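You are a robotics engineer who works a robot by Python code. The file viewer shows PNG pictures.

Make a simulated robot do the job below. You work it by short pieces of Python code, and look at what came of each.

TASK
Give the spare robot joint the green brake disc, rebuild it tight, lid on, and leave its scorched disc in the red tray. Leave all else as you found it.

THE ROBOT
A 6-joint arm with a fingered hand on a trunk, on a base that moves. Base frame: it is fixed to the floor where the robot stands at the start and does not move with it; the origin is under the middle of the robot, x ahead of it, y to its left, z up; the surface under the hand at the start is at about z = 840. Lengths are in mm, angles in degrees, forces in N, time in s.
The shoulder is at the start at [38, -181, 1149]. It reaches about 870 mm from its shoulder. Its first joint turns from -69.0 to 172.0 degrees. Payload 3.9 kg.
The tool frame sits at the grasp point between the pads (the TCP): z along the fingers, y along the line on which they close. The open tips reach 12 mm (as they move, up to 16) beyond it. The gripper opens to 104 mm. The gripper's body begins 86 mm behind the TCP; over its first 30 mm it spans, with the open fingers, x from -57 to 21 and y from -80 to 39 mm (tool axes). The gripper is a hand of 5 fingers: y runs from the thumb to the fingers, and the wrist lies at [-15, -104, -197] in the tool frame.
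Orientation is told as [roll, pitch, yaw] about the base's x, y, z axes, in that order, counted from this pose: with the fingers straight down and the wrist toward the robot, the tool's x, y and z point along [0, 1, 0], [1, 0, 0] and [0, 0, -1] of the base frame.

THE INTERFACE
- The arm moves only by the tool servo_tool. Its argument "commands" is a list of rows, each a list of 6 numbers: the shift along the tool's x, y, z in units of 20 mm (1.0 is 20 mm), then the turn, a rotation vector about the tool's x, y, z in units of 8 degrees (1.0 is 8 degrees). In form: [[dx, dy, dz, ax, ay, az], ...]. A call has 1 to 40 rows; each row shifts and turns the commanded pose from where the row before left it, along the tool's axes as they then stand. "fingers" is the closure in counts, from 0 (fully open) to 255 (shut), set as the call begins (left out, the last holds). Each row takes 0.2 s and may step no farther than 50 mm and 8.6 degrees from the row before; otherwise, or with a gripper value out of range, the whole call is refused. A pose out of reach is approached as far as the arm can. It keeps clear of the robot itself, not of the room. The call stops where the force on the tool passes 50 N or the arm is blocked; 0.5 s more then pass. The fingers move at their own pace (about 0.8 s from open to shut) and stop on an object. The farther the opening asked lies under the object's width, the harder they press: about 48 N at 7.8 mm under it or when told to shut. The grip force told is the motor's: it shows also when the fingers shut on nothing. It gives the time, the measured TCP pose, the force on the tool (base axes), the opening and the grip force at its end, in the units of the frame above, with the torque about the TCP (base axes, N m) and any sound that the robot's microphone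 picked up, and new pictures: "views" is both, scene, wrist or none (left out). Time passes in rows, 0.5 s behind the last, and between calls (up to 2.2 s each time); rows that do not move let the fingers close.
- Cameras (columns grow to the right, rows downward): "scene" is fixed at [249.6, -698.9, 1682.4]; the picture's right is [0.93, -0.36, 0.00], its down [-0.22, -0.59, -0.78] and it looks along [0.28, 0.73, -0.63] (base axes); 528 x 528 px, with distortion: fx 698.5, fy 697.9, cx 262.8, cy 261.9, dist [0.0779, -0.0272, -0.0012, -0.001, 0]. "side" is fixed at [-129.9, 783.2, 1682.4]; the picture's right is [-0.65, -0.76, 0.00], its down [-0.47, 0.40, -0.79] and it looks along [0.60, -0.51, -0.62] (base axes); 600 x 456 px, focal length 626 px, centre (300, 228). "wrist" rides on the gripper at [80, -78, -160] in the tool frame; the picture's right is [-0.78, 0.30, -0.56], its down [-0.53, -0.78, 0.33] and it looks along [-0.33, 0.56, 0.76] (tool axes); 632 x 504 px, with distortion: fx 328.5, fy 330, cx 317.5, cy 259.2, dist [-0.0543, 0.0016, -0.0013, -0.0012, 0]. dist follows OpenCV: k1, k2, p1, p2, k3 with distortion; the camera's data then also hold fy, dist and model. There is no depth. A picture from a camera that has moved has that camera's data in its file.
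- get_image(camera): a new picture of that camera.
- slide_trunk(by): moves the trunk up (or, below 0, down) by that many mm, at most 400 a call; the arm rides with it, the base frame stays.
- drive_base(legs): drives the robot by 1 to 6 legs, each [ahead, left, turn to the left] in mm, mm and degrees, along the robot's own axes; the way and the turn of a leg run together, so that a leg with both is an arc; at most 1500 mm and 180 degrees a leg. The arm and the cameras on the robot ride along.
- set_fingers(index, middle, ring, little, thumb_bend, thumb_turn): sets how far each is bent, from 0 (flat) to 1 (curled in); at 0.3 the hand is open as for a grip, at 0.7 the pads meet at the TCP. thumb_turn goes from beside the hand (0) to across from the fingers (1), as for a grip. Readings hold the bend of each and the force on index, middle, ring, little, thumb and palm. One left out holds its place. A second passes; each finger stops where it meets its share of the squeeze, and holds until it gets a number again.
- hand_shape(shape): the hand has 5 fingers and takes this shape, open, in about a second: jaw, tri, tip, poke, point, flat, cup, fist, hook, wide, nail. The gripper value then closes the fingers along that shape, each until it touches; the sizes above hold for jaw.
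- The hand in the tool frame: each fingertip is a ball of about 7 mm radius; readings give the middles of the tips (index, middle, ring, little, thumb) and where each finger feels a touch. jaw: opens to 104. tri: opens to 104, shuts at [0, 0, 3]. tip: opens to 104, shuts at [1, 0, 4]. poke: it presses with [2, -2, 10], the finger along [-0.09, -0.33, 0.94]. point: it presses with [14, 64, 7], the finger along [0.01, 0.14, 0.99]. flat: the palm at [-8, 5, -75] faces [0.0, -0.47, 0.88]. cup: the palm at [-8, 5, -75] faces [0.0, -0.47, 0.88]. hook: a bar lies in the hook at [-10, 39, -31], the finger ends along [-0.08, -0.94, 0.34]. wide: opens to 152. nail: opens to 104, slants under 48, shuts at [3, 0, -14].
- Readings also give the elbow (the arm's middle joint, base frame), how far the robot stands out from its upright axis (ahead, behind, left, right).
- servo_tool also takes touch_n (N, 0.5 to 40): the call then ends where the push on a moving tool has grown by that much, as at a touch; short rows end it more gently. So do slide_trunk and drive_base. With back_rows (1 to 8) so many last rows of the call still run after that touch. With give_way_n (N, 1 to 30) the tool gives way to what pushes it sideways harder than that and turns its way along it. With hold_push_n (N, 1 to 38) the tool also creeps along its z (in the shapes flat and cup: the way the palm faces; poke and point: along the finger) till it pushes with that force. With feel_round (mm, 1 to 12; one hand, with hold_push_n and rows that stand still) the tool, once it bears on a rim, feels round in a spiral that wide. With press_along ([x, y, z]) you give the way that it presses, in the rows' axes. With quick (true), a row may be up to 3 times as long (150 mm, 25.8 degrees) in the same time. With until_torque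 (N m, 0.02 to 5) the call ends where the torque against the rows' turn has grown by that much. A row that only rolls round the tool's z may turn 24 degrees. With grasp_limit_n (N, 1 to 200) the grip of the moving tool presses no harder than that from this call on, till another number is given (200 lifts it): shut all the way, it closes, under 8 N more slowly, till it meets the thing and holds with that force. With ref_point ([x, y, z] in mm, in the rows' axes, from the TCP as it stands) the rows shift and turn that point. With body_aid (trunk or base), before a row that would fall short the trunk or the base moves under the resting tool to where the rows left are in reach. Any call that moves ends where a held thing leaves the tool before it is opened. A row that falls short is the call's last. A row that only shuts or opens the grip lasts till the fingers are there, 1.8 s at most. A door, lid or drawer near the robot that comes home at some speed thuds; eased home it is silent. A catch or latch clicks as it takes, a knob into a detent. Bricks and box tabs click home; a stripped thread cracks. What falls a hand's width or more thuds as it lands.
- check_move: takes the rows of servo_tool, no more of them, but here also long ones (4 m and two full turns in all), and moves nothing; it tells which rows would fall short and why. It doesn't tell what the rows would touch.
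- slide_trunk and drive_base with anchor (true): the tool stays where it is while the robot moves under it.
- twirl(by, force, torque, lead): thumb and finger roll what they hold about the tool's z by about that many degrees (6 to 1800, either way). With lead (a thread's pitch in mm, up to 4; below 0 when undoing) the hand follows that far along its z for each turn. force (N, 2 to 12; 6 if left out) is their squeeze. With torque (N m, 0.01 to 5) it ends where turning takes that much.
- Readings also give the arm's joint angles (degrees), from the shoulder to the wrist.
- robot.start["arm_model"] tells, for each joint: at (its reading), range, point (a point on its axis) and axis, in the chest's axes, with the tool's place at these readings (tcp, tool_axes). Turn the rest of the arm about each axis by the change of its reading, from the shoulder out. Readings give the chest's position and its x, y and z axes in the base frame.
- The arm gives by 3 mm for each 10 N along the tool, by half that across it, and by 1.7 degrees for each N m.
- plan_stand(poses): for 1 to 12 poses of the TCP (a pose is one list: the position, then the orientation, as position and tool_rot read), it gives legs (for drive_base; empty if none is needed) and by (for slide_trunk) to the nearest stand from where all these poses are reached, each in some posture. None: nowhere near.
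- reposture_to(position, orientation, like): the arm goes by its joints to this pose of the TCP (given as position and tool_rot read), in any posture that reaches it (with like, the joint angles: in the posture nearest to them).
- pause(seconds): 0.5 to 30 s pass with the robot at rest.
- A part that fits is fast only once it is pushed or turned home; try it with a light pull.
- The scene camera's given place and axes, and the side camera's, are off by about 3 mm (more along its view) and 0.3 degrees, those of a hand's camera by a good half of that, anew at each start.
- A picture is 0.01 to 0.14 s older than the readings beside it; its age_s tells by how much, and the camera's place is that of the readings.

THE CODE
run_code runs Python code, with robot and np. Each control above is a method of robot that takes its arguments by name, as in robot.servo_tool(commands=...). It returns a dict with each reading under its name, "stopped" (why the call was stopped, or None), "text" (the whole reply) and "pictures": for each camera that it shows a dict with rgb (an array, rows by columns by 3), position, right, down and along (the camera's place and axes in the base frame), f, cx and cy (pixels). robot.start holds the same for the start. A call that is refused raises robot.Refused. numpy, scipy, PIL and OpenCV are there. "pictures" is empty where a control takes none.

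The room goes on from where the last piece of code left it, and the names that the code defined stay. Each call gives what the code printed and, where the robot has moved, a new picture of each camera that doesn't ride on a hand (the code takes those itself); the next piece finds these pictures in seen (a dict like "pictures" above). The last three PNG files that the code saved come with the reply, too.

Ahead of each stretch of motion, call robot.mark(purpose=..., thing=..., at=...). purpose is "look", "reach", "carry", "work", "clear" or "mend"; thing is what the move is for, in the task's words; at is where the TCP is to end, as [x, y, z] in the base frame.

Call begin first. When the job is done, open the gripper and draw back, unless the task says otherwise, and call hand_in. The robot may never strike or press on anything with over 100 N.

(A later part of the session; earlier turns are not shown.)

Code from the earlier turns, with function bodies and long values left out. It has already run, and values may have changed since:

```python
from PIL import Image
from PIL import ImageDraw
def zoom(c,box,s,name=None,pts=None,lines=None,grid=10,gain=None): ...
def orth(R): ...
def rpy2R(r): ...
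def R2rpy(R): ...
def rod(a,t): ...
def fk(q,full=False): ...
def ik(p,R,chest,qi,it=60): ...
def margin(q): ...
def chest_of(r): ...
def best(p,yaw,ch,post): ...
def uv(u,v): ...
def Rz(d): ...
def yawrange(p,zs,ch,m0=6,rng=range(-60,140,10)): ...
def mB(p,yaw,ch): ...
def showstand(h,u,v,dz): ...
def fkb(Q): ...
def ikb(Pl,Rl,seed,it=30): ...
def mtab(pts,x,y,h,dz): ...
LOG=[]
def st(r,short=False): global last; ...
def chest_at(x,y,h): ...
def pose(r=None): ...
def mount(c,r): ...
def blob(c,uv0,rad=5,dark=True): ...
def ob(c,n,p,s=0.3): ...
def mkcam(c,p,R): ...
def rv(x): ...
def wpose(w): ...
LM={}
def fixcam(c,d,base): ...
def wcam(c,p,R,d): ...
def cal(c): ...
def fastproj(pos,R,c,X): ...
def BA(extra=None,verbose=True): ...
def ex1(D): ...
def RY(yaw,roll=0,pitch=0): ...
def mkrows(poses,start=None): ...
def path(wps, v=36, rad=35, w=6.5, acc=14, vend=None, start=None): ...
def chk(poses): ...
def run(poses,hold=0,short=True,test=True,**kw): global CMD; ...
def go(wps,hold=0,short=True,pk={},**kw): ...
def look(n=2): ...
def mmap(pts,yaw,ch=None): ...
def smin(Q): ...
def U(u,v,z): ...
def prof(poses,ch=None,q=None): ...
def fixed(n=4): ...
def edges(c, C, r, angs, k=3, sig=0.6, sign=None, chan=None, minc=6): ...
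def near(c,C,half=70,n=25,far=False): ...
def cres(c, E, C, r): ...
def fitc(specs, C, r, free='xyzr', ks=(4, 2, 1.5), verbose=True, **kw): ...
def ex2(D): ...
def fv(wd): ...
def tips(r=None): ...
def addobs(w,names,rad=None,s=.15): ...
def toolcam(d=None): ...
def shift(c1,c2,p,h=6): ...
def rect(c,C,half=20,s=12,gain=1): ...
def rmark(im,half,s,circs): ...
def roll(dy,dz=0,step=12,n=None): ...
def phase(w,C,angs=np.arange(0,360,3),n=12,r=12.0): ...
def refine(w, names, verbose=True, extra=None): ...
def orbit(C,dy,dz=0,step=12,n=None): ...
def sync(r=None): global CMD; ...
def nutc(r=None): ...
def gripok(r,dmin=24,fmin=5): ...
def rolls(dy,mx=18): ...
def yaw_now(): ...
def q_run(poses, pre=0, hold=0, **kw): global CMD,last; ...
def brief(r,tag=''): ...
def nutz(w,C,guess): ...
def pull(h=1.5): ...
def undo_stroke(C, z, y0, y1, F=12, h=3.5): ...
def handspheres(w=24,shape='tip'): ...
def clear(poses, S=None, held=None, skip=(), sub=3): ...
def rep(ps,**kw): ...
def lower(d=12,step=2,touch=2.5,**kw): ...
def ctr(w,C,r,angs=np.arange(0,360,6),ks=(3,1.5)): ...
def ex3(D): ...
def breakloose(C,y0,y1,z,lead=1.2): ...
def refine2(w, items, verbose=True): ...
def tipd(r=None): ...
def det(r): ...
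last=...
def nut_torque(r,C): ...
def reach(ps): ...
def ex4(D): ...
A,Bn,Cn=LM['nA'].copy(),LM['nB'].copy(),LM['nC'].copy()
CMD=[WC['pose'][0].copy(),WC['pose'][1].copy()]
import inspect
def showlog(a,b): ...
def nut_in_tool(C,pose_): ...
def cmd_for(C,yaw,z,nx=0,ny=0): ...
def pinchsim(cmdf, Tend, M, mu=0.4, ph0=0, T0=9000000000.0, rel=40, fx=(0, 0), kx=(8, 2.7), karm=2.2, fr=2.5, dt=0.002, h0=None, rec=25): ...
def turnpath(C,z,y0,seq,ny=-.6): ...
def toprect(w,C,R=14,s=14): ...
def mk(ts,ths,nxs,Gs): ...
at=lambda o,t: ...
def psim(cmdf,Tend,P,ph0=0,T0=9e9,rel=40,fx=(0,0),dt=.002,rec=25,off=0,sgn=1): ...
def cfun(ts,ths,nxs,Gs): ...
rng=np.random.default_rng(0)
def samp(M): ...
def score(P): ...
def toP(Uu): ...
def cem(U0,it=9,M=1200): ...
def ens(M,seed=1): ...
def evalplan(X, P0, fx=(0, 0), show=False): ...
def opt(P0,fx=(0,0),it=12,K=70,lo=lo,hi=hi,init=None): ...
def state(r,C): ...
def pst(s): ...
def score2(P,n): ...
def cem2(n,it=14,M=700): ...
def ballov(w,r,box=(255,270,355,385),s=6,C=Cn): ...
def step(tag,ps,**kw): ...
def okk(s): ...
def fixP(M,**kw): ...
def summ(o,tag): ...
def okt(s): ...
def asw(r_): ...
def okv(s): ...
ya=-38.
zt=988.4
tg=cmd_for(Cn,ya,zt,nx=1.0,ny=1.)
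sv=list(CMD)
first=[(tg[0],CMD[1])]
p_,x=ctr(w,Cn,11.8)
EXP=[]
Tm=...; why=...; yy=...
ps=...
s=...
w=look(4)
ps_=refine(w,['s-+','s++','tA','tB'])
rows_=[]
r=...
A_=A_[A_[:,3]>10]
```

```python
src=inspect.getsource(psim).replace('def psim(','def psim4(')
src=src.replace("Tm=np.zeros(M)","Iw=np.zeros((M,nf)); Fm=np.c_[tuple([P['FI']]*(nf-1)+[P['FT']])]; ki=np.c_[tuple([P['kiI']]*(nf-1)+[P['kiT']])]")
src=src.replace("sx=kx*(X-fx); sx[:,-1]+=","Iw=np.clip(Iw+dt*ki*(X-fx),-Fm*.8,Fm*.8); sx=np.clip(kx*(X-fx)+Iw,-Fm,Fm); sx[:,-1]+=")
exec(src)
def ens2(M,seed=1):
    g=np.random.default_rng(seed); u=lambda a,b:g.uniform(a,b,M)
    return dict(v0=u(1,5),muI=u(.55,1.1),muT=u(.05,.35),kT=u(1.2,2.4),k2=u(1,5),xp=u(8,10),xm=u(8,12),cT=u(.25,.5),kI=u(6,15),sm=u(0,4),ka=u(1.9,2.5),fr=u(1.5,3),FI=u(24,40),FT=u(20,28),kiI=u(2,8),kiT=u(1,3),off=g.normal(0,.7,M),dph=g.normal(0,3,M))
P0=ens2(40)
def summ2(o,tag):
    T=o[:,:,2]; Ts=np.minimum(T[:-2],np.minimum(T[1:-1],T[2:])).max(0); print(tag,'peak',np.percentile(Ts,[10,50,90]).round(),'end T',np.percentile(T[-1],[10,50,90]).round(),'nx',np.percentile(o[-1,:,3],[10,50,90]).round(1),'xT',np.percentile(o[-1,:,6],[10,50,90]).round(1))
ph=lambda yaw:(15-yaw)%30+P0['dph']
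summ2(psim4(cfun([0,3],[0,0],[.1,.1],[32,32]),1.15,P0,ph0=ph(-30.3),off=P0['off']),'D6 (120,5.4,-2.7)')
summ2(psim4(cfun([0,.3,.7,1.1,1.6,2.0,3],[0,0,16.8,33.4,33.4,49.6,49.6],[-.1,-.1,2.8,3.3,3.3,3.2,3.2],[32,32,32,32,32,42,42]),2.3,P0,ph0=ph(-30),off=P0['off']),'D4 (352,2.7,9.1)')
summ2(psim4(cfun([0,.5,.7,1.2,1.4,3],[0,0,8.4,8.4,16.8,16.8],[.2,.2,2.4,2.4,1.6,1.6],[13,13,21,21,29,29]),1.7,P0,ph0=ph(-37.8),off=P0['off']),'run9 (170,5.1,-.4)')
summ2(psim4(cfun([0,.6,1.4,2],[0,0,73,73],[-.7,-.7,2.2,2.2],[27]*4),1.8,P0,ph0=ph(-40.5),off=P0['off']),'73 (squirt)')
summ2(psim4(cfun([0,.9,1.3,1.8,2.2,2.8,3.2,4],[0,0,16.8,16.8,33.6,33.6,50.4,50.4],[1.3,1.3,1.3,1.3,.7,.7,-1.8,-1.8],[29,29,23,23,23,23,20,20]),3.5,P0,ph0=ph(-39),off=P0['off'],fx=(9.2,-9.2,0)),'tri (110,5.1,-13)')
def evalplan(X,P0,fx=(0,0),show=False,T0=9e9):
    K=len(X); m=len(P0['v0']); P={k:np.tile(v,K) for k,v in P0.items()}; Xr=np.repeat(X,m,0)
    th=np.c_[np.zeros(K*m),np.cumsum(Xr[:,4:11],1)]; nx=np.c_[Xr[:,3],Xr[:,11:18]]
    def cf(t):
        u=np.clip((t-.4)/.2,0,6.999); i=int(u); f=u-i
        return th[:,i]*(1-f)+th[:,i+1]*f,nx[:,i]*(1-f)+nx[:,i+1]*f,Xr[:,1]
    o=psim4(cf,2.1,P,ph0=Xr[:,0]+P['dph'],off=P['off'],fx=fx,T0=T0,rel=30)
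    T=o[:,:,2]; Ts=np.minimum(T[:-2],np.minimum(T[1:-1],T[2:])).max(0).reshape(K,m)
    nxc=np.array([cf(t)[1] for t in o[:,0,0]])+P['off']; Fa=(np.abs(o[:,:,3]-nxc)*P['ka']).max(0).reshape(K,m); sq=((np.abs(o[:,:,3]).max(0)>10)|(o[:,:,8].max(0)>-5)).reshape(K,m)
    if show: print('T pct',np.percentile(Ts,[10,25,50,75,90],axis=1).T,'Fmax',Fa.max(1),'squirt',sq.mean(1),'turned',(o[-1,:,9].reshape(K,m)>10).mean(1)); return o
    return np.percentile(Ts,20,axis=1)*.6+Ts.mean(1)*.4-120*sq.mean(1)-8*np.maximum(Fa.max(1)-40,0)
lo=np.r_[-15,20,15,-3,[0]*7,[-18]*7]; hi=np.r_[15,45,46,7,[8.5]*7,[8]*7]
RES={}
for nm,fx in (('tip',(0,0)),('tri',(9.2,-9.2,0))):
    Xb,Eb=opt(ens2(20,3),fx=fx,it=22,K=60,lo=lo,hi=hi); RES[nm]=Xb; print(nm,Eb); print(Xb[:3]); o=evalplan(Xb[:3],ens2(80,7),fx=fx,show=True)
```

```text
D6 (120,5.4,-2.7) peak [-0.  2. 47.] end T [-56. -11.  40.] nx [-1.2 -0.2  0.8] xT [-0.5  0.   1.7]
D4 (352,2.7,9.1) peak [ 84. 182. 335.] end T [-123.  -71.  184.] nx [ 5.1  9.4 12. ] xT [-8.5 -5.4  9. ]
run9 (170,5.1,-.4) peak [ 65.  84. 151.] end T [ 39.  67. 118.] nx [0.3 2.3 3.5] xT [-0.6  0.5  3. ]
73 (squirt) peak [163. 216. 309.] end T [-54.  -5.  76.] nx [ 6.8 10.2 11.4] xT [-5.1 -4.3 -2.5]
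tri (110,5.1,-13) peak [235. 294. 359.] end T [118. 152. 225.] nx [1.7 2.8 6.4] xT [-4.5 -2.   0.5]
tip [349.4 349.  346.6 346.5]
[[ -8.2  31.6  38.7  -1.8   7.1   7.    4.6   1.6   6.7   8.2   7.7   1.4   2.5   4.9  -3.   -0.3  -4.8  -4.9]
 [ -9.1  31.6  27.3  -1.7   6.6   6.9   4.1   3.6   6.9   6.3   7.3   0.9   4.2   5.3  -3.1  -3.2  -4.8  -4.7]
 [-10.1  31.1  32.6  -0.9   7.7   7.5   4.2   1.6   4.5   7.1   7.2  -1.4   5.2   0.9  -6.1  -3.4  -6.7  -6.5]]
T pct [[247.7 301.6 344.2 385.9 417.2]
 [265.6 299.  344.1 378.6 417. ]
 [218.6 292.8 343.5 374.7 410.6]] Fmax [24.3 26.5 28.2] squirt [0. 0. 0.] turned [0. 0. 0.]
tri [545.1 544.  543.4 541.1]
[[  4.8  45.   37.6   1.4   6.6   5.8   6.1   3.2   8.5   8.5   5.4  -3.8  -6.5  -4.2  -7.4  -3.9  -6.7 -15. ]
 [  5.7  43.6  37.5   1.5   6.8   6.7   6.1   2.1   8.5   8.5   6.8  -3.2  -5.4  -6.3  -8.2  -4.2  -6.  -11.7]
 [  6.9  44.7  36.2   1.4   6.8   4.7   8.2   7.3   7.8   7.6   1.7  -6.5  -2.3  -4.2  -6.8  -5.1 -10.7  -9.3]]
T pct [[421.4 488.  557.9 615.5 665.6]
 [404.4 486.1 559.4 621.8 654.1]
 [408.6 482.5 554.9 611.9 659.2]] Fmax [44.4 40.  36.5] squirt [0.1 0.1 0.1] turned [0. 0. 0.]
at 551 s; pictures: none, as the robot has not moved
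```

```python
robot.mark(purpose='mend',thing='third brass nut',at=[411,316,987])
ya=-40.; zt=986.6; tg=cmd_for(Cn,ya,zt,nx=1.6,ny=1.8)
r=q_run(path([(tg[0]+[0,0,26],tg[1])],v=12,w=8.3,acc=8)); brief(r,'up')
r=st(robot.hand_shape(shape='tri'),True)
r=q_run(path([tg],v=8,acc=5),hold=1,fingers=fv(31),grasp_limit_n=20); brief(r,'down'); print(r['fingertips'])
w=look(6); ps_=refine(w,['s-+','s++','tA','tB']); p_,x=ctr(w,Cn,11.8); print(x,nut_in_tool(x[:2],ps_),CMD[0],ps_[0]-CMD[0],phase(w,Cn))
```

```text
up t552.5 p[410.6, 315.6, 1013.4] yaw-39.8 F[-0.2, 0.2, 0.8] Mz0.0 ff0.1,0.0 i[ 0.1 23.8  4.5] th[  0.  -23.9   4.2] 
t553.4 pos[410.5, 315.7, 1013.2] rot[-0.2, 0.1, -39.7] F[0.1, -0.2, 0.0] M[0.0, -0.02, 0.03] w93.2 g0.2
   stops so far: 1, the hardest at 61 N
down t555.3 p[411.0, 315.8, 987.2] yaw-39.7 F[-0.7, -0.9, 0.1] Mz-0.03 ff0.1,0.1 i[ 7.4 20.   4.1] th[ -0.1 -18.6   1.6] 
[[7.4, 20.0, 4.1], [-8.9, 20.5, 2.6], [-25.0, -6.7, -56.0], [-36.1, -8.4, -62.1], [-0.1, -18.6, 1.6]]
  refine n 2 d [-0.7  0.7  0.3  0.   0.   0. ] res 0.39938803176351456 pose [409.8 316.7 987. ] [ -0.2   0.1 -39.7]
[411.4 316.5 993.4  12. ] [0.8 1.4] [408.8 316.  986.6] [1.  0.7 0.4] (np.float64(15.5), np.float64(0.18), np.int64(116))
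at 555 s; pictures: scene, side
```

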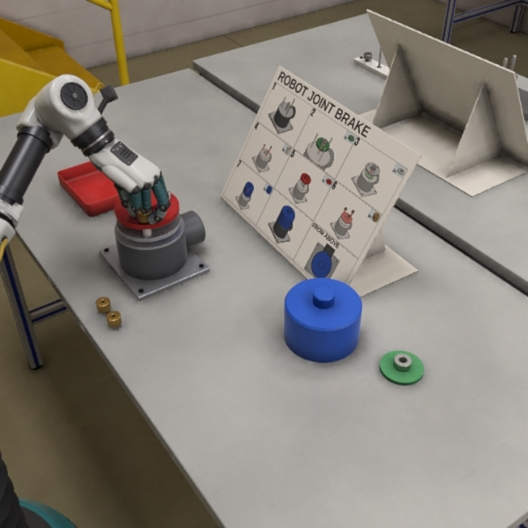

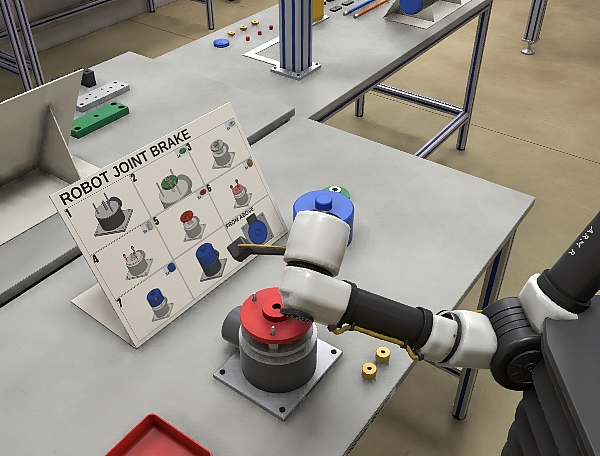

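```python
robot.mark(purpose='work',thing='third brass nut',at=[411,316,987])
EXP=[]
s=step('grip',[],pre=3,fingers=255,grasp_limit_n=20,views='wrist')
if okt(s) and s['fT']>4:
    seq=[(5,1),(13,-2),(21,-4),(29,-6),(37,-8),(44,-9)]
    s=step('turn',[cmd_for(Cn,ya+a,zt,nx,1.6) for a,nx in seq],grasp_limit_n=46,views='wrist')
stp=last['stopped']
if stp or abs(s['nx'])>7:
    sync(); r=q_run([(CMD[0]+[0,0,6],CMD[1])],hold=1,fingers=fv(36))
else:
    r=q_run([cmd_for(Cn,yaw_now(),zt+1,s['nx']*.6,1.6)],hold=2,fingers=fv(30))
for r_,s,tag in EXP: print(tag,r_['finger forces'],r_['fingertips'][1],r_['moment'],end=' '); pst(s)
brief(r,'open'); print(r['ft_force'],r['finger forces'],r['fingertips'][1])
ims=[]
for r_,_,_ in EXP:
    w_=asw(r_); print(phase(w_,Cn),end=' '); ims.append(np.array(zoom(cal(w_),(260,260,370,385),4,gain=.6,grid=0)))
w=look(4); ps_=refine(w,['s-+','s++','tA','tB']); print('nut in tool',nut_in_tool(Cn,ps_),phase(w,Cn)); ims.append(np.array(zoom(cal(w),(260,260,370,385),4,gain=.6,grid=0)))
Image.fromarray(np.hstack(ims)).save('e.png')
```

```text
grip [7.4, 6.3, 0.0, 0.1, 14.0, 0.1] [-9.1, 14.8, 2.5] [0.0, 0.0, -0.04] t=557.0 yaw=-39.8 T=-0.04 nx=1.3 ny=1.1 xT=-0.3 yT=-15.4 xI=9.3 yI=15.1 Fx=0.8 Fy=-0.6 Fz=-0.1 g=15.0 fI=7.4 fT=14.0 z=987.6 turn=1.00
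turn [0.0, 19.7, 0.1, 0.0, 0.0, 0.0] [-8.3, 6.9, 1.0] [-0.03, -0.05, 0.12] t=558.7 yaw=4.1 T=-0.04 nx=-2.8 ny=-8.5 xT=9.7 yT=7.6 xI=8.6 yI=8.0 Fx=-11.2 Fy=21.0 Fz=-0.0 g=45.8 fI=0.0 fT=0.0 z=986.8 turn=0.98
open t559.9 p[424.2, 322.8, 991.6] yaw4.1 F[23.72, 10.43, -1.97] Mz-0.19 ff0.0,36.9 i[ 9.6 22.2  4. ] th[ 8.1 -0.9 -5.5] 
[33.0, 15.6, -0.6] [0.0, 0.0, 0.0, 0.0, 36.9, 0.0] [-9.4, 21.9, 4.0]
(np.float64(17.3), np.float64(0.1), np.int64(119)) (np.float64(14.3), np.float64(0.13), np.int64(37))   refine n 2 d [-1.2 -0.8 -0.6 -0.   0.   0.1] res 0.8973600068215148 pose [422.6 323.4 990.6] [ 0.3 -0.7  4.2]
nut in tool [ -6.5 -11.9] (np.float64(23.3), np.float64(0.14), np.int64(54))
at 560 s; pictures: scene, side, e.png
```

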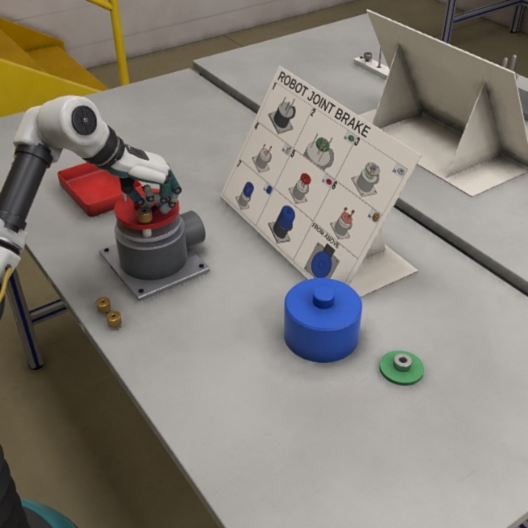

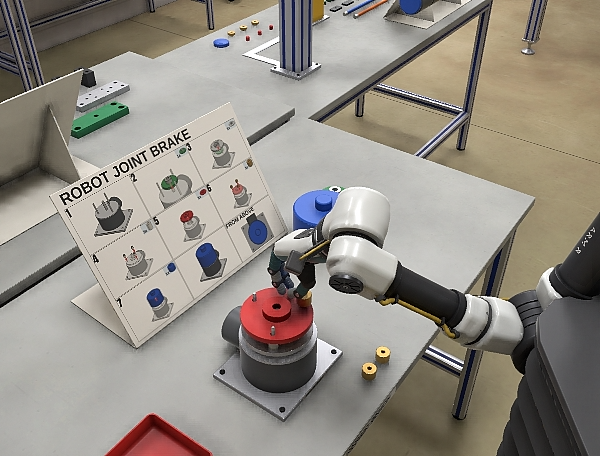

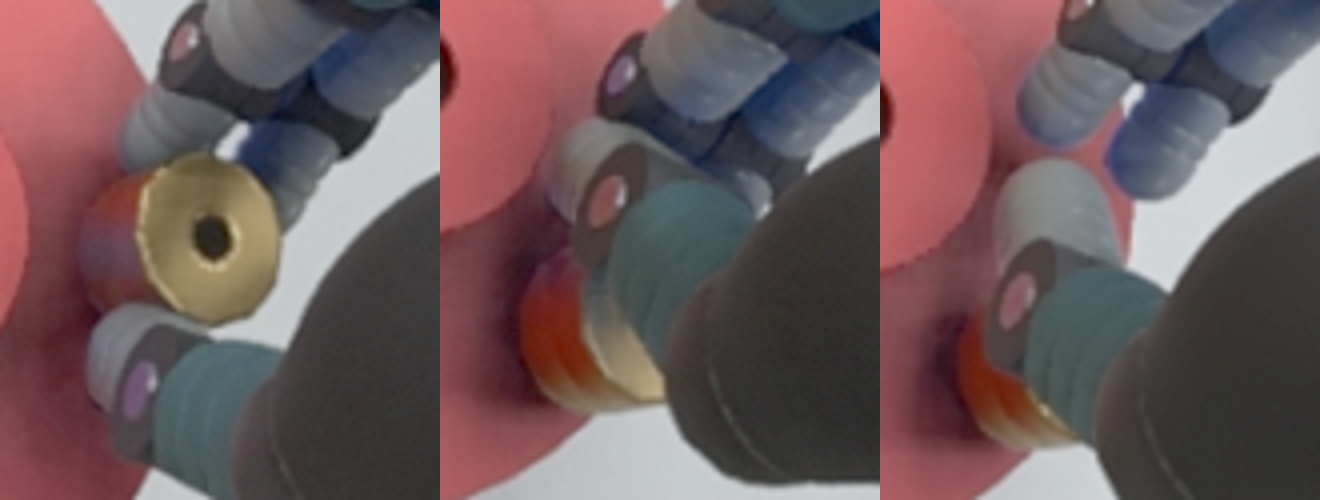

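```python
robot.mark(purpose='mend',thing='third brass nut',at=[415,322,1016])
CMD=list(cmd_for(Cn,ya+44,zt+6,-9,1.6)); print(CMD[0]); R0=CMD[1]
r=q_run([(np.array([418,325,1000.]),R0),(np.array([420,325,1010.]),R0),(np.array([417,322,1016.]),R0),(np.array([412,317,1016.]),R0)],hold=2); brief(r,'up'); print(r['ft_force'],r['finger forces'])
w=look(8); ps_=refine(w,['s-+','s++','tA','tB']); p_,x=ctr(w,Cn,11.8); print(x,CMD[0],ps_[0]-CMD[0],phase(w,Cn))
im=rect(cal(w),[x[0],x[1],Cn[2]],half=16,s=14,gain=.6); d=ImageDraw.Draw(im)
for a in np.radians(np.arange(15,360,30)): d.line([224+14*13.2*np.cos(a),224-14*13.2*np.sin(a),224+14*15*np.cos(a),224-14*15*np.sin(a)],fill=(0,255,255))
im.save('e.png')
```

```text
[409.  324.9 992.6]
up t561.6 p[413.8, 309.3, 1012.8] yaw4.1 F[0.29, 0.0, 0.02] Mz0.0 ff0.0,0.0 i[ 9.6 22.2  4. ] th[  0.3 -22.7   2.9] 
[-0.3, 0.1, 0.0] [0.0, 0.1, 0.0, 0.0, 0.0, 0.1]
  refine n 2 d [-0.   0.1  0.   0.  -0.   0.1] res 1.5376623837570236 pose [ 413.8  309.9 1012.7] [-0.2  0.1  4.2]
[411.5 315.9 993.4  12.1] [ 412.  317. 1016.] [ 1.8 -7.1 -3.3] (np.float64(18.7), np.float64(0.12), np.int64(113))
at 562 s; pictures: scene, side, e.png
```

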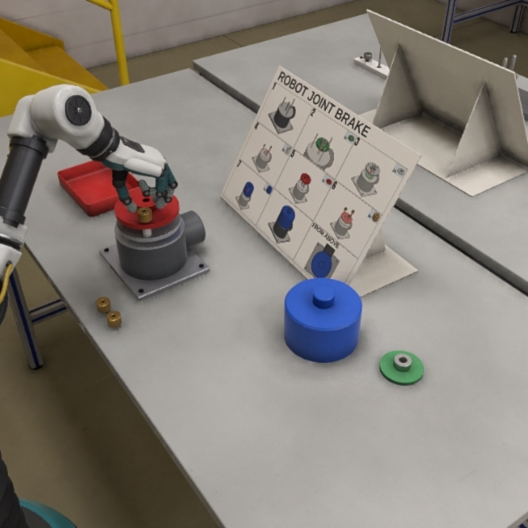

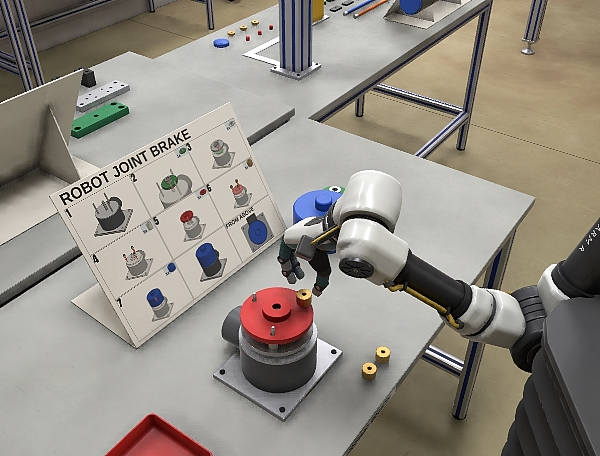

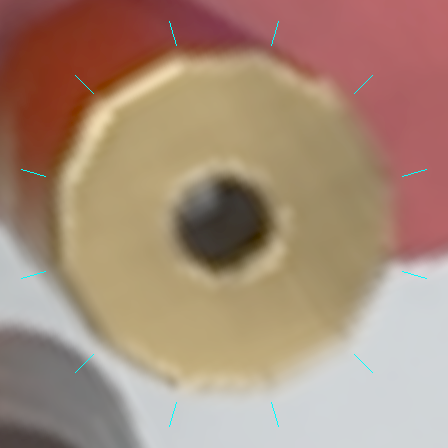

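```python
CMD=[np.array(ps_[0])-np.array([.8,.3,.3]),RY(4.0)]
robot.mark(purpose='reach',thing='third brass nut',at=[411,316,988])
r=st(robot.hand_shape(shape='tip'),True)
ya=-14.; zt=987.6; tg=cmd_for(Cn,ya,zt,nx=.3,ny=.8)
ps=path([(tg[0]+[0,0,21],tg[1]),tg],v=9,w=8.3,acc=6,rad=8); print(len(ps),reach(ps))
r=q_run(ps,hold=3,fingers=fv(32),grasp_limit_n=15); brief(r,'down')
w=look(8); ps_=refine(w,['s-+','s++','tA','tB']); p_,x=ctr(w,Cn,11.8); print(x,nut_in_tool(x[:2],ps_),CMD[0],ps_[0]-CMD[0],phase(w,Cn))
```

```text
t562.5 pos[414.3, 309.4, 1012.4] rot[-0.3, 0.1, 4.1] F[0.2, 0.2, 0.5] M[-0.01, 0.0, 0.02] w97.1 g0.0
   stops so far: 1, the hardest at 61 N
5 (True, 'every row is in reach')
down t564.3 p[412.4, 315.5, 986.1] yaw-13.9 F[0.03, 0.01, 0.26] Mz0.01 ff0.0,0.0 i[ 1.1 23.7  3.9] th[  0.2 -23.9   3.2] 
  refine n 2 d [-0.7 -0.1  0.1  0.   0.   0. ] res 0.44979914001487487 pose [412.1 315.6 986.7] [ -0.1  -0.  -13.9]
[411.3 316.4 993.4  12.1] [ 0.5 -0.9] [410.3 316.  987.6] [ 1.7 -0.3 -0.9] (np.float64(16.4), np.float64(0.14), np.int64(115))
at 564 s; pictures: scene, side
```

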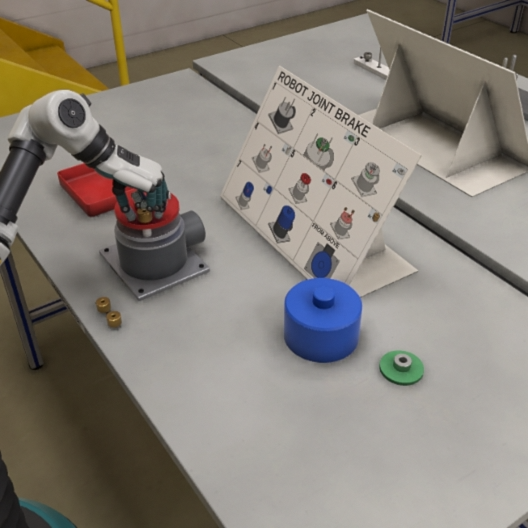

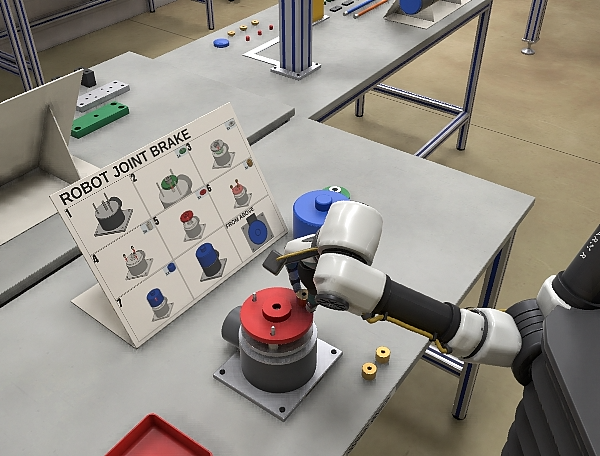

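```python
robot.mark(purpose='work',thing='third brass nut',at=[411,316,987])
EXP=[]; yy=ya; Tm=0; why='end'; zt=988.0
def bad(s): return bool(last['stopped'] or abs(s['nx']-(s['xT']+s['xI'])/2)>5 or s['xT']<-5 or s['xT']>11 or abs(s['z']-zt)>5 or np.hypot(s['Fx'],s['Fy'])>30)
s=step('grip',[],pre=4,fingers=fv(5),grasp_limit_n=15,views='wrist')
if not bad(s): s=step('g26',[],pre=1,grasp_limit_n=26,views='wrist')
if not bad(s): s=step('g37',[],pre=2,grasp_limit_n=37,views='wrist')
if not bad(s):
    e=s['nx']-(s['xT']+s['xI'])/2; c_=float(np.clip(e,-2,2))
    s=step('turn',[cmd_for(Cn,yy+8.4,zt,1.2-c_,.5),cmd_for(Cn,yy+16.8,zt,1.5-c_,.5)],views='wrist'); yy+=16.8; Tm=-s['T']
for push in (2.5,4.5,6,7,7):
    if bad(s): why='slip'; break
    if (Tm>.3 and -s['T']<.13) or yy>27: why='loose?'; break
    e=s['nx']-(s['xT']+s['xI'])/2; d=float(np.clip((6.5-s['xT'])*2.4,2,8.4)); yy+=d
    nxc=s['nx']+.15*d-push-float(np.clip(1.2*e,-4,2))
    s=step('turn',[cmd_for(Cn,yy,zt,nxc,.5)],views='wrist'); s['nxc']=nxc; Tm=max(Tm,-s['T'])
if not last['stopped']: r=q_run([cmd_for(Cn,yaw_now(),zt,s['nx']*(1.1 if abs(s['nx'])>7 else .5),.3)],hold=2,fingers=fv(32))
else: r=q_run([],hold=2,fingers=fv(34))
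print(why)
for r_,s,tag in EXP: print(tag,end=' '); pst(s)
brief(r,'open'); print(r['ft_force'],r['finger forces'])
for r_,_,_ in EXP: print(phase(asw(r_),Cn)[:2],end=' ')
w=look(4); ps_=refine(w,['s-+','s++','tA','tB']); print('nut in tool',nut_in_tool(Cn,ps_),phase(w,Cn),ps_[0]-CMD[0])
```

```text
end
grip t=566.0 yaw=-14.0 T=-0.03 nx=1.3 ny=-0.7 xT=0.4 yT=-17.2 xI=2.4 yI=15.1 Fx=-2.7 Fy=-0.1 Fz=-0.2 g=15.6 fI=12.7 fT=13.7 z=986.5 turn=1.00
g26 t=566.6 yaw=-13.9 T=0.08 nx=0.9 ny=-0.9 xT=0.1 yT=-16.4 xI=-0.2 yI=13.6 Fx=-1.9 Fy=0.4 Fz=0.5 g=25.5 fI=23.4 fT=24.1 z=986.1 turn=1.00
g37 t=567.2 yaw=-13.8 T=0.00 nx=-0.7 ny=-0.2 xT=-0.1 yT=-15.1 xI=0.7 yI=14.9 Fx=-0.8 Fy=-2.9 Fz=0.2 g=37.2 fI=30.3 fT=34.1 z=987.0 turn=1.00
turn t=568.1 yaw=2.8 T=-0.04 nx=5.1 ny=0.1 xT=5.9 yT=-15.6 xI=-0.8 yI=14.6 Fx=-0.0 Fy=-5.3 Fz=-0.3 g=37.0 fI=29.3 fT=34.2 z=984.8 turn=0.98
turn t=568.6 yaw=4.3 T=-0.14 nx=4.8 ny=0.2 xT=5.9 yT=-15.6 xI=-0.8 yI=14.6 Fx=-1.5 Fy=-4.2 Fz=-0.1 g=37.2 fI=29.9 fT=34.5 z=984.8 turn=0.99 nxc=0.9
turn t=569.3 yaw=6.6 T=-0.24 nx=2.8 ny=1.3 xT=5.9 yT=-15.6 xI=0.1 yI=16.4 Fx=-4.4 Fy=-4.5 Fz=-0.6 g=37.0 fI=30.8 fT=33.5 z=985.9 turn=0.99 nxc=-1.4
turn t=569.8 yaw=7.8 T=-0.30 nx=0.0 ny=0.8 xT=4.7 yT=-14.1 xI=0.1 yI=16.4 Fx=-4.2 Fy=-4.6 Fz=0.6 g=37.0 fI=31.7 fT=34.8 z=986.0 turn=0.99 nxc=-2.7
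turn t=570.3 yaw=12.6 T=-0.36 nx=-0.6 ny=0.9 xT=4.7 yT=-14.1 xI=0.3 yI=17.0 Fx=-2.9 Fy=-4.6 Fz=0.5 g=36.9 fI=32.4 fT=35.2 z=986.0 turn=0.99 nxc=-3.5
turn t=570.9 yaw=17.0 T=-0.19 nx=-8.0 ny=1.7 xT=-2.3 yT=-12.4 xI=2.0 yI=13.6 Fx=11.2 Fy=-5.4 Fz=-1.0 g=36.9 fI=25.9 fT=33.5 z=986.1 turn=1.00 nxc=-3.2
open t571.9 p[410.7, 324.3, 987.8] yaw17.5 F[-0.97, 1.36, -0.65] Mz0.01 ff0.1,0.0 i[-0.7 23.8  3.8] th[  0.4 -25.2   2.5] 
[0.0, 0.3, 0.5] [0.1, 0.0, 0.1, 0.0, 0.0, 0.0]
(np.float64(14.5), np.float64(0.14)) (np.float64(15.4), np.float64(0.13)) (np.float64(16.2), np.float64(0.14)) (np.float64(16.9), np.float64(0.15)) (np.float64(15.6), np.float64(0.15)) (np.float64(15.9), np.float64(0.09)) (np.float64(16.4), np.float64(0.13)) (np.float64(17.4), np.float64(0.19)) (np.float64(16.5), np.float64(0.18))   refine n 2 d [-0.4  0.3  0.1  0.   0.   0.2] res 2.395197722982516 pose [409.9 324.8 987.8] [-0.1 -0.  17.7]
nut in tool [-8.7 -1.4] (np.float64(19.0), np.float64(0.15), np.int64(104)) [ 1.6  0.4 -0.2]
at 572 s; pictures: scene, side
```

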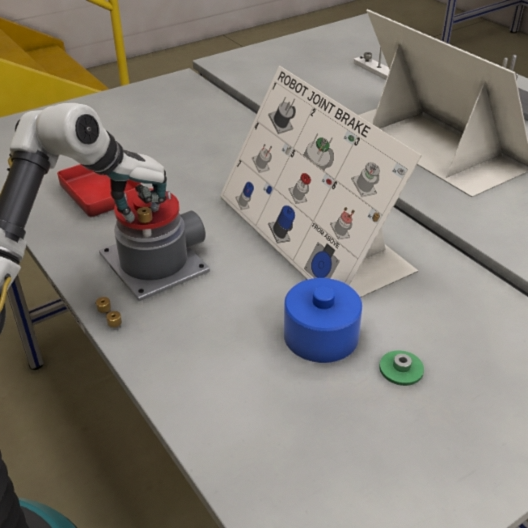

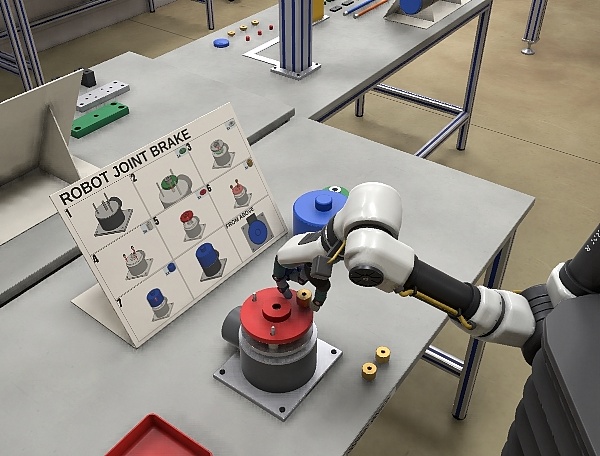

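```python
def ens3(M,seed=1):
    g=np.random.default_rng(seed); u=lambda a,b:g.uniform(a,b,M); mu=u(.6,1.1)
    return dict(v0=u(4,11),muI=mu,muT=mu*u(.5,1),kT=u(1.2,2.4),k2=u(1,5),xp=u(8,10),xm=u(8,12),cT=u(.25,.5),kI=u(6,15),sm=u(0,4),ka=u(1.9,2.5),fr=u(1.5,3),FI=u(28,45),FT=u(20,28),kiI=u(2,8),kiT=u(.8,2.5),off=g.normal(0,.7,M),dph=g.normal(0,3,M))
P0=ens3(40)
ts=np.array([0,.5,.9,1.3,1.5,1.8,2.0,2.5,2.7,3.0,3.2,3.5,3.7,4.2]); ths=np.array([0,0,16.8,16.8,18.8,18.8,20.8,20.8,22.8,22.8,27,27,31.4,31.4]); nxs=np.array([.3,.3,2.5,2.5,.9,.9,-1.4,-1.4,-2.7,-2.7,-3.5,-3.5,-3.2,-3.2])+1.3
o=psim4(cfun(ts,ths,nxs,[35]*14),4.1,P0,ph0=P0['dph'],off=P0['off'])
for t,obs in zip((1.2,1.75,2.4,2.95,3.45,4.0),((40,5.1,5.9),(140,4.8,5.9),(240,2.8,5.9),(300,0,4.7),(360,-.6,4.7),(190,-8,-2.3))): print(obs,np.percentile(at(o,t)[:,[2,3,6]],[20,50,80],axis=0).T.round(1).tolist())
def ev2(X,P0,show=False,T0=9e9):
    K=len(X); m=len(P0['v0']); P={k:np.tile(v,K) for k,v in P0.items()}; Xr=np.repeat(X,m,0); z=np.zeros(K*m)
    # ph0,G,th1,nx1,th2,nx2, 4 dth, 4 nx
    tk=np.array([0,.3,.7,1.2,1.4,1.9,2.1,2.3,2.5,2.7,3.3]); c=np.cumsum(Xr[:,6:10],1)+(Xr[:,2]+Xr[:,4])[:,None]
    th=np.c_[z,z,Xr[:,2],Xr[:,2],Xr[:,2]+Xr[:,4],Xr[:,2]+Xr[:,4],c,c[:,-1]]; nx=np.c_[z,z,Xr[:,3],Xr[:,3],Xr[:,5],Xr[:,5],Xr[:,10:14],Xr[:,13]]
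    def cf(t):
        i=min(np.searchsorted(tk,t,'right')-1,len(tk)-2); f=(t-tk[i])/(tk[i+1]-tk[i]); return th[:,i]*(1-f)+th[:,i+1]*f,nx[:,i]*(1-f)+nx[:,i+1]*f,Xr[:,1]
    o=psim4(cf,3.1,P,ph0=Xr[:,0]+P['dph'],off=P['off'],T0=T0,rel=20)
    T=o[:,:,2]; Ts=np.minimum(np.minimum(T[:-3],T[3:]),np.minimum(T[1:-2],T[2:-1])).max(0).reshape(K,m); sq=((np.abs(o[:,:,3]).max(0)>10)|(o[:,:,8].max(0)>-5)).reshape(K,m)
    nxc=np.array([cf(t)[1] for t in o[:,0,0]])+P['off']; Fa=(np.abs(o[:,:,3]-nxc)*P['ka']).max(0).reshape(K,m)
    if show: print('T pct',np.percentile(Ts,[10,25,50,75,90],axis=1).T,'Fmax',Fa.max(1),'squirt',sq.mean(1),'turned',(o[-1,:,9].reshape(K,m)>8).mean(1)); return o
    return np.percentile(Ts,20,axis=1)*.6+Ts.mean(1)*.4-100*sq.mean(1)-8*np.maximum(Fa.max(1)-40,0)
lo=np.r_[-10,25,0,-2,0,-2,[0]*4,[-18]*4]; hi=np.r_[10,44,17,7,8.5,7,[16]*4,[8]*4]; K=60; P0=ens3(16,3)
X=lo+(hi-lo)*rng.random((K,14)); X[0]=[0,38,16.8,4,3,3.5,8.4,8.4,6,0,-7,-5,2,2]; E=ev2(X,P0)
for j in range(22):
    o=np.argsort(-E)[:12]; El,Ee=X[o],E[o]; pick=lambda:El[rng.integers(0,12,K)]
    Xn=np.clip(pick()+.6*(pick()-pick())*(rng.random((K,14))<.7)+rng.normal(0,.04,(K,14))*(hi-lo),lo,hi); X=np.r_[El,Xn]; E=np.r_[Ee,ev2(Xn,P0)]
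o=np.argsort(-E)[:4]; Xb=X[o]; print(E[o]); print(Xb); _=ev2(np.r_[Xb,[[0,38,16.8,4,3,3.5,8.4,8.4,6,0,-7,-5,2,2]]],ens3(60,9),show=True); _=ev2(Xb,ens3(60,9),show=True,T0=450)
```

```text
(40, 5.1, 5.9) [[58.8, 101.7, 143.1], [2.4, 3.2, 4.0], [3.1, 3.6, 4.2]]
(140, 4.8, 5.9) [[134.9, 160.1, 202.8], [2.4, 3.4, 4.3], [1.8, 2.7, 4.1]]
(240, 2.8, 5.9) [[156.1, 206.9, 244.0], [2.4, 3.4, 4.4], [-0.2, 1.0, 2.4]]
(300, 0, 4.7) [[162.7, 220.7, 287.8], [2.0, 3.4, 4.6], [-1.9, -0.2, 0.9]]
(360, -0.6, 4.7) [[143.5, 219.7, 287.1], [1.3, 3.5, 5.7], [-2.8, -1.2, 0.3]]
(190, -8, -2.3) [[119.2, 174.0, 248.7], [0.9, 4.1, 7.3], [-3.6, -2.2, -0.4]]
[446.  445.8 445.7 445.2]
[[  9.   42.9  17.    7.    3.5   7.    1.6   0.    9.3  16.   -1.  -17.8  -2.3  -6.2]
 [  8.9  41.9  17.    6.8   3.    6.4   2.    0.1   9.7  16.   -1.9 -17.5  -2.4  -3.1]
 [  8.4  43.2  17.    6.7   3.2   5.8   0.8   0.   10.5  16.    2.3 -15.6  -4.7  -3.8]
 [  9.9  44.   16.9   6.6   4.1   4.2   0.6   0.   10.5  14.9   0.4 -17.3  -4.7  -4.7]]
T pct [[335.  368.  397.9 446.1 487.8]
 [312.8 363.4 398.1 436.8 478.8]
 [321.2 364.8 393.6 446.7 484.4]
 [308.6 354.  388.5 441.5 478. ]
 [302.6 319.3 348.4 375.4 412.9]] Fmax [47.1 44.7 43.1 43.  26.5] squirt [0.1 0.  0.  0.  0.1] turned [0. 0. 0. 0. 0.]
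T pct [[335.  362.6 380.7 403.4 421.9]
 [312.8 359.  380.2 403.5 420.7]
 [321.8 362.2 382.9 400.6 417.7]
 [308.6 351.1 376.9 401.5 419.2]] Fmax [47.1 44.7 43.1 43. ] squirt [0. 0. 0. 0.] turned [0.4 0.3 0.4 0.4]
at 572 s; pictures: none, as the robot has not moved
```

```python
for roll in (40,55,70,-40,-55):
    out=[]
    for yw in (-45,-30,-15,0,15,30,45,60):
        ps=path([(np.array([411,316,1020.]),RY(yaw_now())),(np.array([411,316,1000.]),RY(yw,roll)),(np.array([411,316,987.]),RY(yw,roll))],v=25,w=8,acc=30)
        pr=prof(ps); ok=reach(ps)[0]; out.append(f"{yw}:{'Y' if ok else 'n'} m{pr[-1,3]:.0f} s{pr[:,4].min():.0f}")
    print(roll,' | '.join(out))
```

```text
40 -45:n m13 s76 | -30:n m20 s73 | -15:Y m21 s68 | 0:Y m19 s62 | 15:Y m21 s56 | 30:Y m24 s54 | 45:Y m30 s54 | 60:Y m40 s54
55 -45:n m14 s71 | -30:n m23 s66 | -15:Y m24 s65 | 0:Y m24 s59 | 15:Y m26 s55 | 30:Y m29 s34 | 45:Y m40 s45 | 60:Y m52 s54
70 -45:n m18 s56 | -30:Y m24 s40 | -15:Y m28 s22 | 0:Y m36 s9 | 15:Y m31 s26 | 30:Y m35 s17 | 45:Y m37 s39 | 60:Y m44 s53
-40 -45:n m-12 s76 | -30:n m-5 s80 | -15:Y m5 s79 | 0:Y m13 s79 | 15:n m11 s79 | 30:n m10 s78 | 45:n m11 s78 | 60:n m15 s77
-55 -45:n m-10 s29 | -30:n m-7 s60 | -15:Y m2 s80 | 0:Y m13 s80 | 15:n m10 s80 | 30:n m8 s79 | 45:n m8 s79 | 60:n m9 s70
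at 572 s; pictures: scene, side
```

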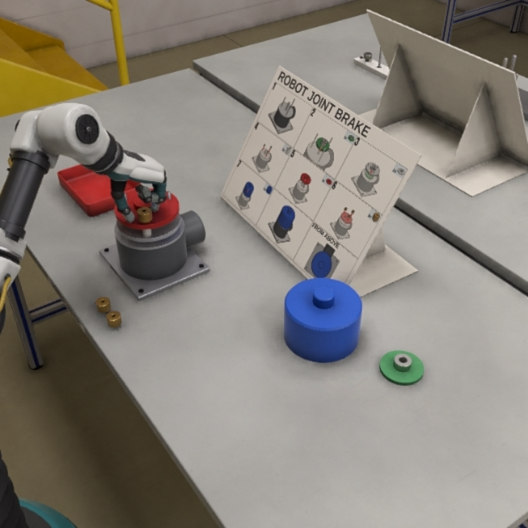

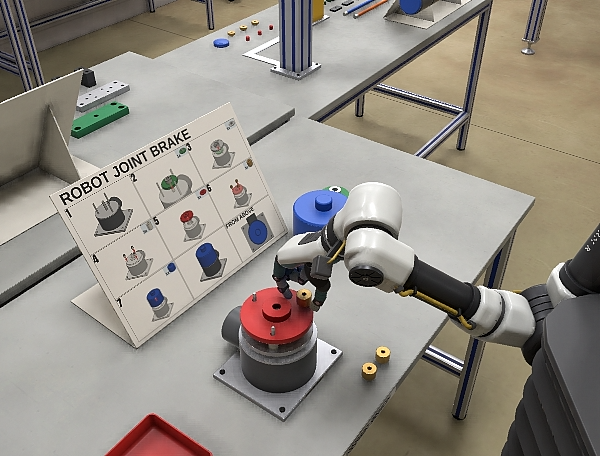

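```python
def lean_for(C,yaw,roll,z,nx=0,ny=0):
    R=RY(yaw,roll); Rh=RY(yaw); return (np.array([C[0],C[1],z])-Rh@np.array([nx,ny,0])-R@np.array([.3,0,3.3]),R)
robot.mark(purpose='reach',thing='third brass nut',at=[410,313,987])
CMD[0]=CMD[0]+np.array([.8,.3,-.1])   # part of the offset seen in the last picture
ya=-12.; RL=55; zq=985.2
ps=path([lean_for(Cn,12,8,zq+1,0,.3),lean_for(Cn,ya,RL,zq,0,.3)],v=9,w=8.0,acc=6,rad=4); print(len(ps),reach(ps)); _=rep(ps,S=handspheres(32),skip=('nC',))
print([round(max(np.linalg.norm(r_[3:]) for r_ in mkrows(ps)),2)])
```

```text
9 (True, 'every row is in reach')
rows 9 margin 19.0 smin 70.0 dq 10.0 [(0.9, 'hub', [409.0, 323.0, 988.0]), (3.0, 'stack', [410.0, 314.0, 988.0]), (37.4, 'stB', [409.0, 323.0, 988.0]), (46.5, 'housing', [410.0, 314.0, 988.0])]
[np.float64(0.98)]
at 572 s; pictures: scene, side
```

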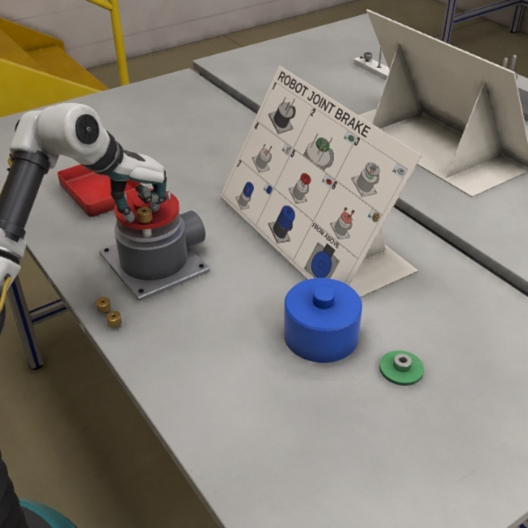

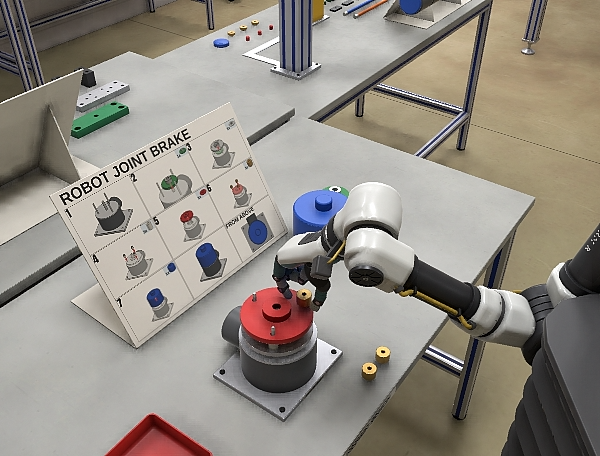

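```python
ps=path([lean_for(Cn,12,8,zq+1.5,0,.3),lean_for(Cn,ya,RL,zq+.3,0,.3)],v=8,w=6.5,acc=4,rad=4); print(len(ps),reach(ps))
r=q_run(ps,hold=2); brief(r,'lean'); print(r['tool_rot'],r['joint angles'],r['finger forces'])
w=look(8); ps_=refine(w,['s-+','s++','tA','tB','s+-']); p_,x=ctr(w,Cn,11.8); print(x,CMD[0],ps_[0]-CMD[0],phase(w,Cn))
def pinchpt(ps_): return ps_[0]+ps_[1]@np.array([.3,0,3.3])
def nut_h(C,ps_):
    y=ps_[1][:,1].copy(); y[2]=0; y/=np.linalg.norm(y); xh=np.array([-y[1],y[0],0]); d=np.array([C[0],C[1],0])-pinchpt(ps_); return np.array([d@xh,d@y,pinchpt(ps_)[2]])
print(nut_h(x,ps_),nut_h(Cn,ps_))
zoom(cal(w),(200,200,420,420),5,'w.png',gain=.7)
```

```text
12 (True, 'every row is in reach')
lean t575.5 p[411.7, 313.9, 986.3] yaw-11.9 F[0.1, 0.01, 0.16] Mz0.03 ff0.1,0.1 i[ 0.1 22.3  5.2] th[ -0.5 -24.3   1.8] 
[54.8, 0.2, -11.9] [-20.8, 15.6, 0.0, 120.7, -16.0, -42.7, 101.7] [0.1, 0.1, 0.0, 0.0, 0.1, 0.0]
  refine n 2 d [-0.7  0.   1.4  0.  -0.   0.1] res 15.39682901029039 pose [410.3 313.7 988.3] [ 54.8   0.2 -11.8]
[411.9 316.5 993.4  11.8] [410.3 313.3 987.1] [0.  0.4 1.2] (np.float64(16.1), np.float64(0.19), np.int64(120))
[  0.1   1.  986.7] [ -0.4   0.4 986.7]
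at 576 s; pictures: scene, side, w.png
```

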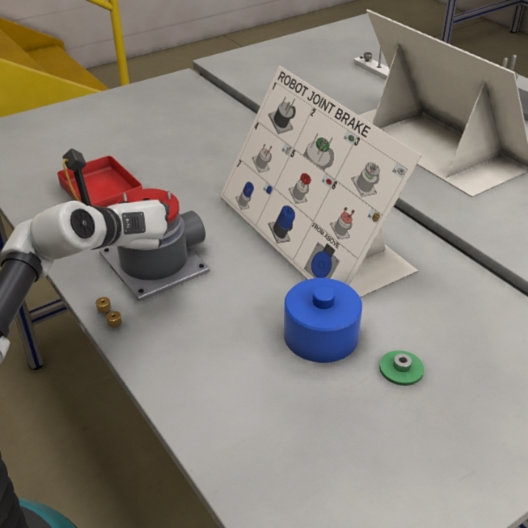

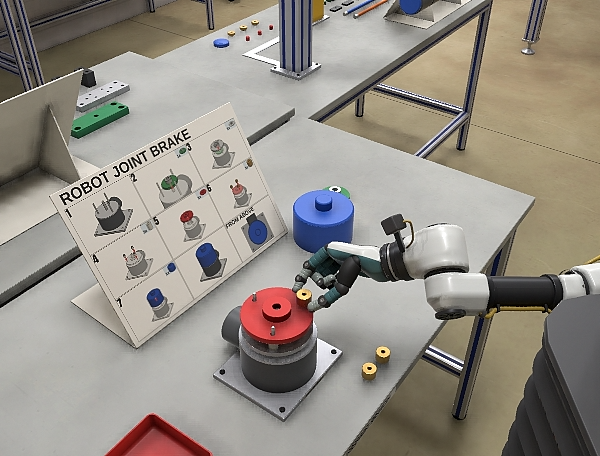

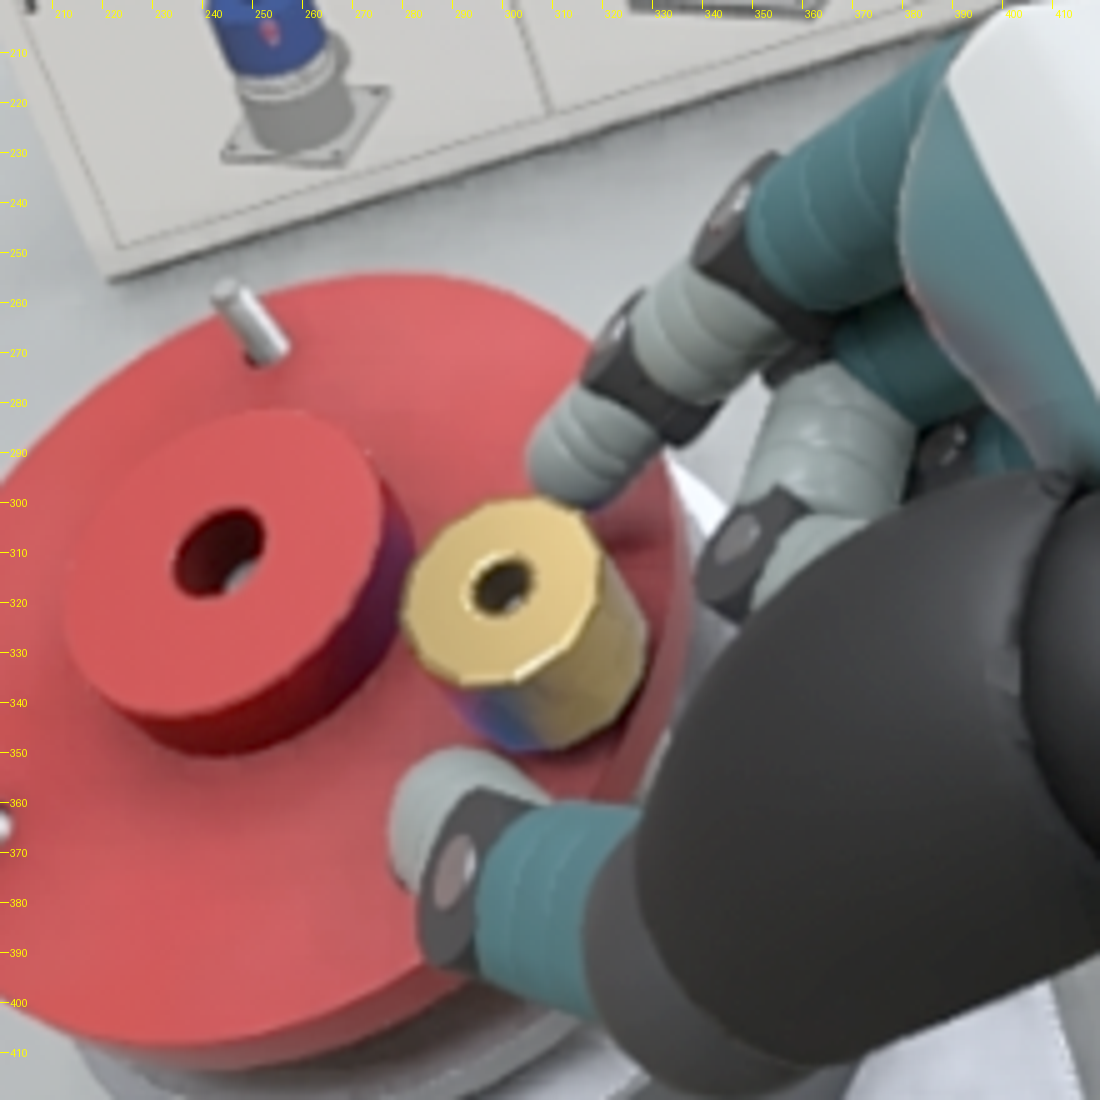

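```python
w.pop('pose'); Cn2=np.array([411.3,316.3,993.4])
ps_=refine2(w,[(Cn2,11.9),(LM['rhub'],22.5)]); print(nut_h(Cn2,ps_),ps_[0]-CMD[0]); print(ctr(w,Cn2,11.8)[1],ctr(w,LM['rhub'],22.5)[1])
an=np.radians(np.arange(0,360,10)); L=[np.c_[Cn2[0]+11.9*np.cos(an),Cn2[1]+11.9*np.sin(an),np.full(36,z)] for z in (993.4,973.4)]+[np.c_[424.1+22.5*np.cos(an),360.2+22.5*np.sin(an),np.full(36,984.8)]]
zoom(cal(w),(200,240,360,400),7,'w.png',gain=.7,lines=L,pts=[LM['tA'],LM['tB']])
```

```text
  refine n 2 d [-0.4  0.4 -0.2 -0.   0.   0. ] res 1.144400657954553 pose [410.6 314.1 986.7] [ 54.8   0.2 -11.9]
[ -0.6   0.2 985. ] [ 0.3  0.8 -0.5]
[411.2 316.1 993.4  11.6] [424.5 360.6 984.8  22.6]
at 576 s; pictures: w.png
```

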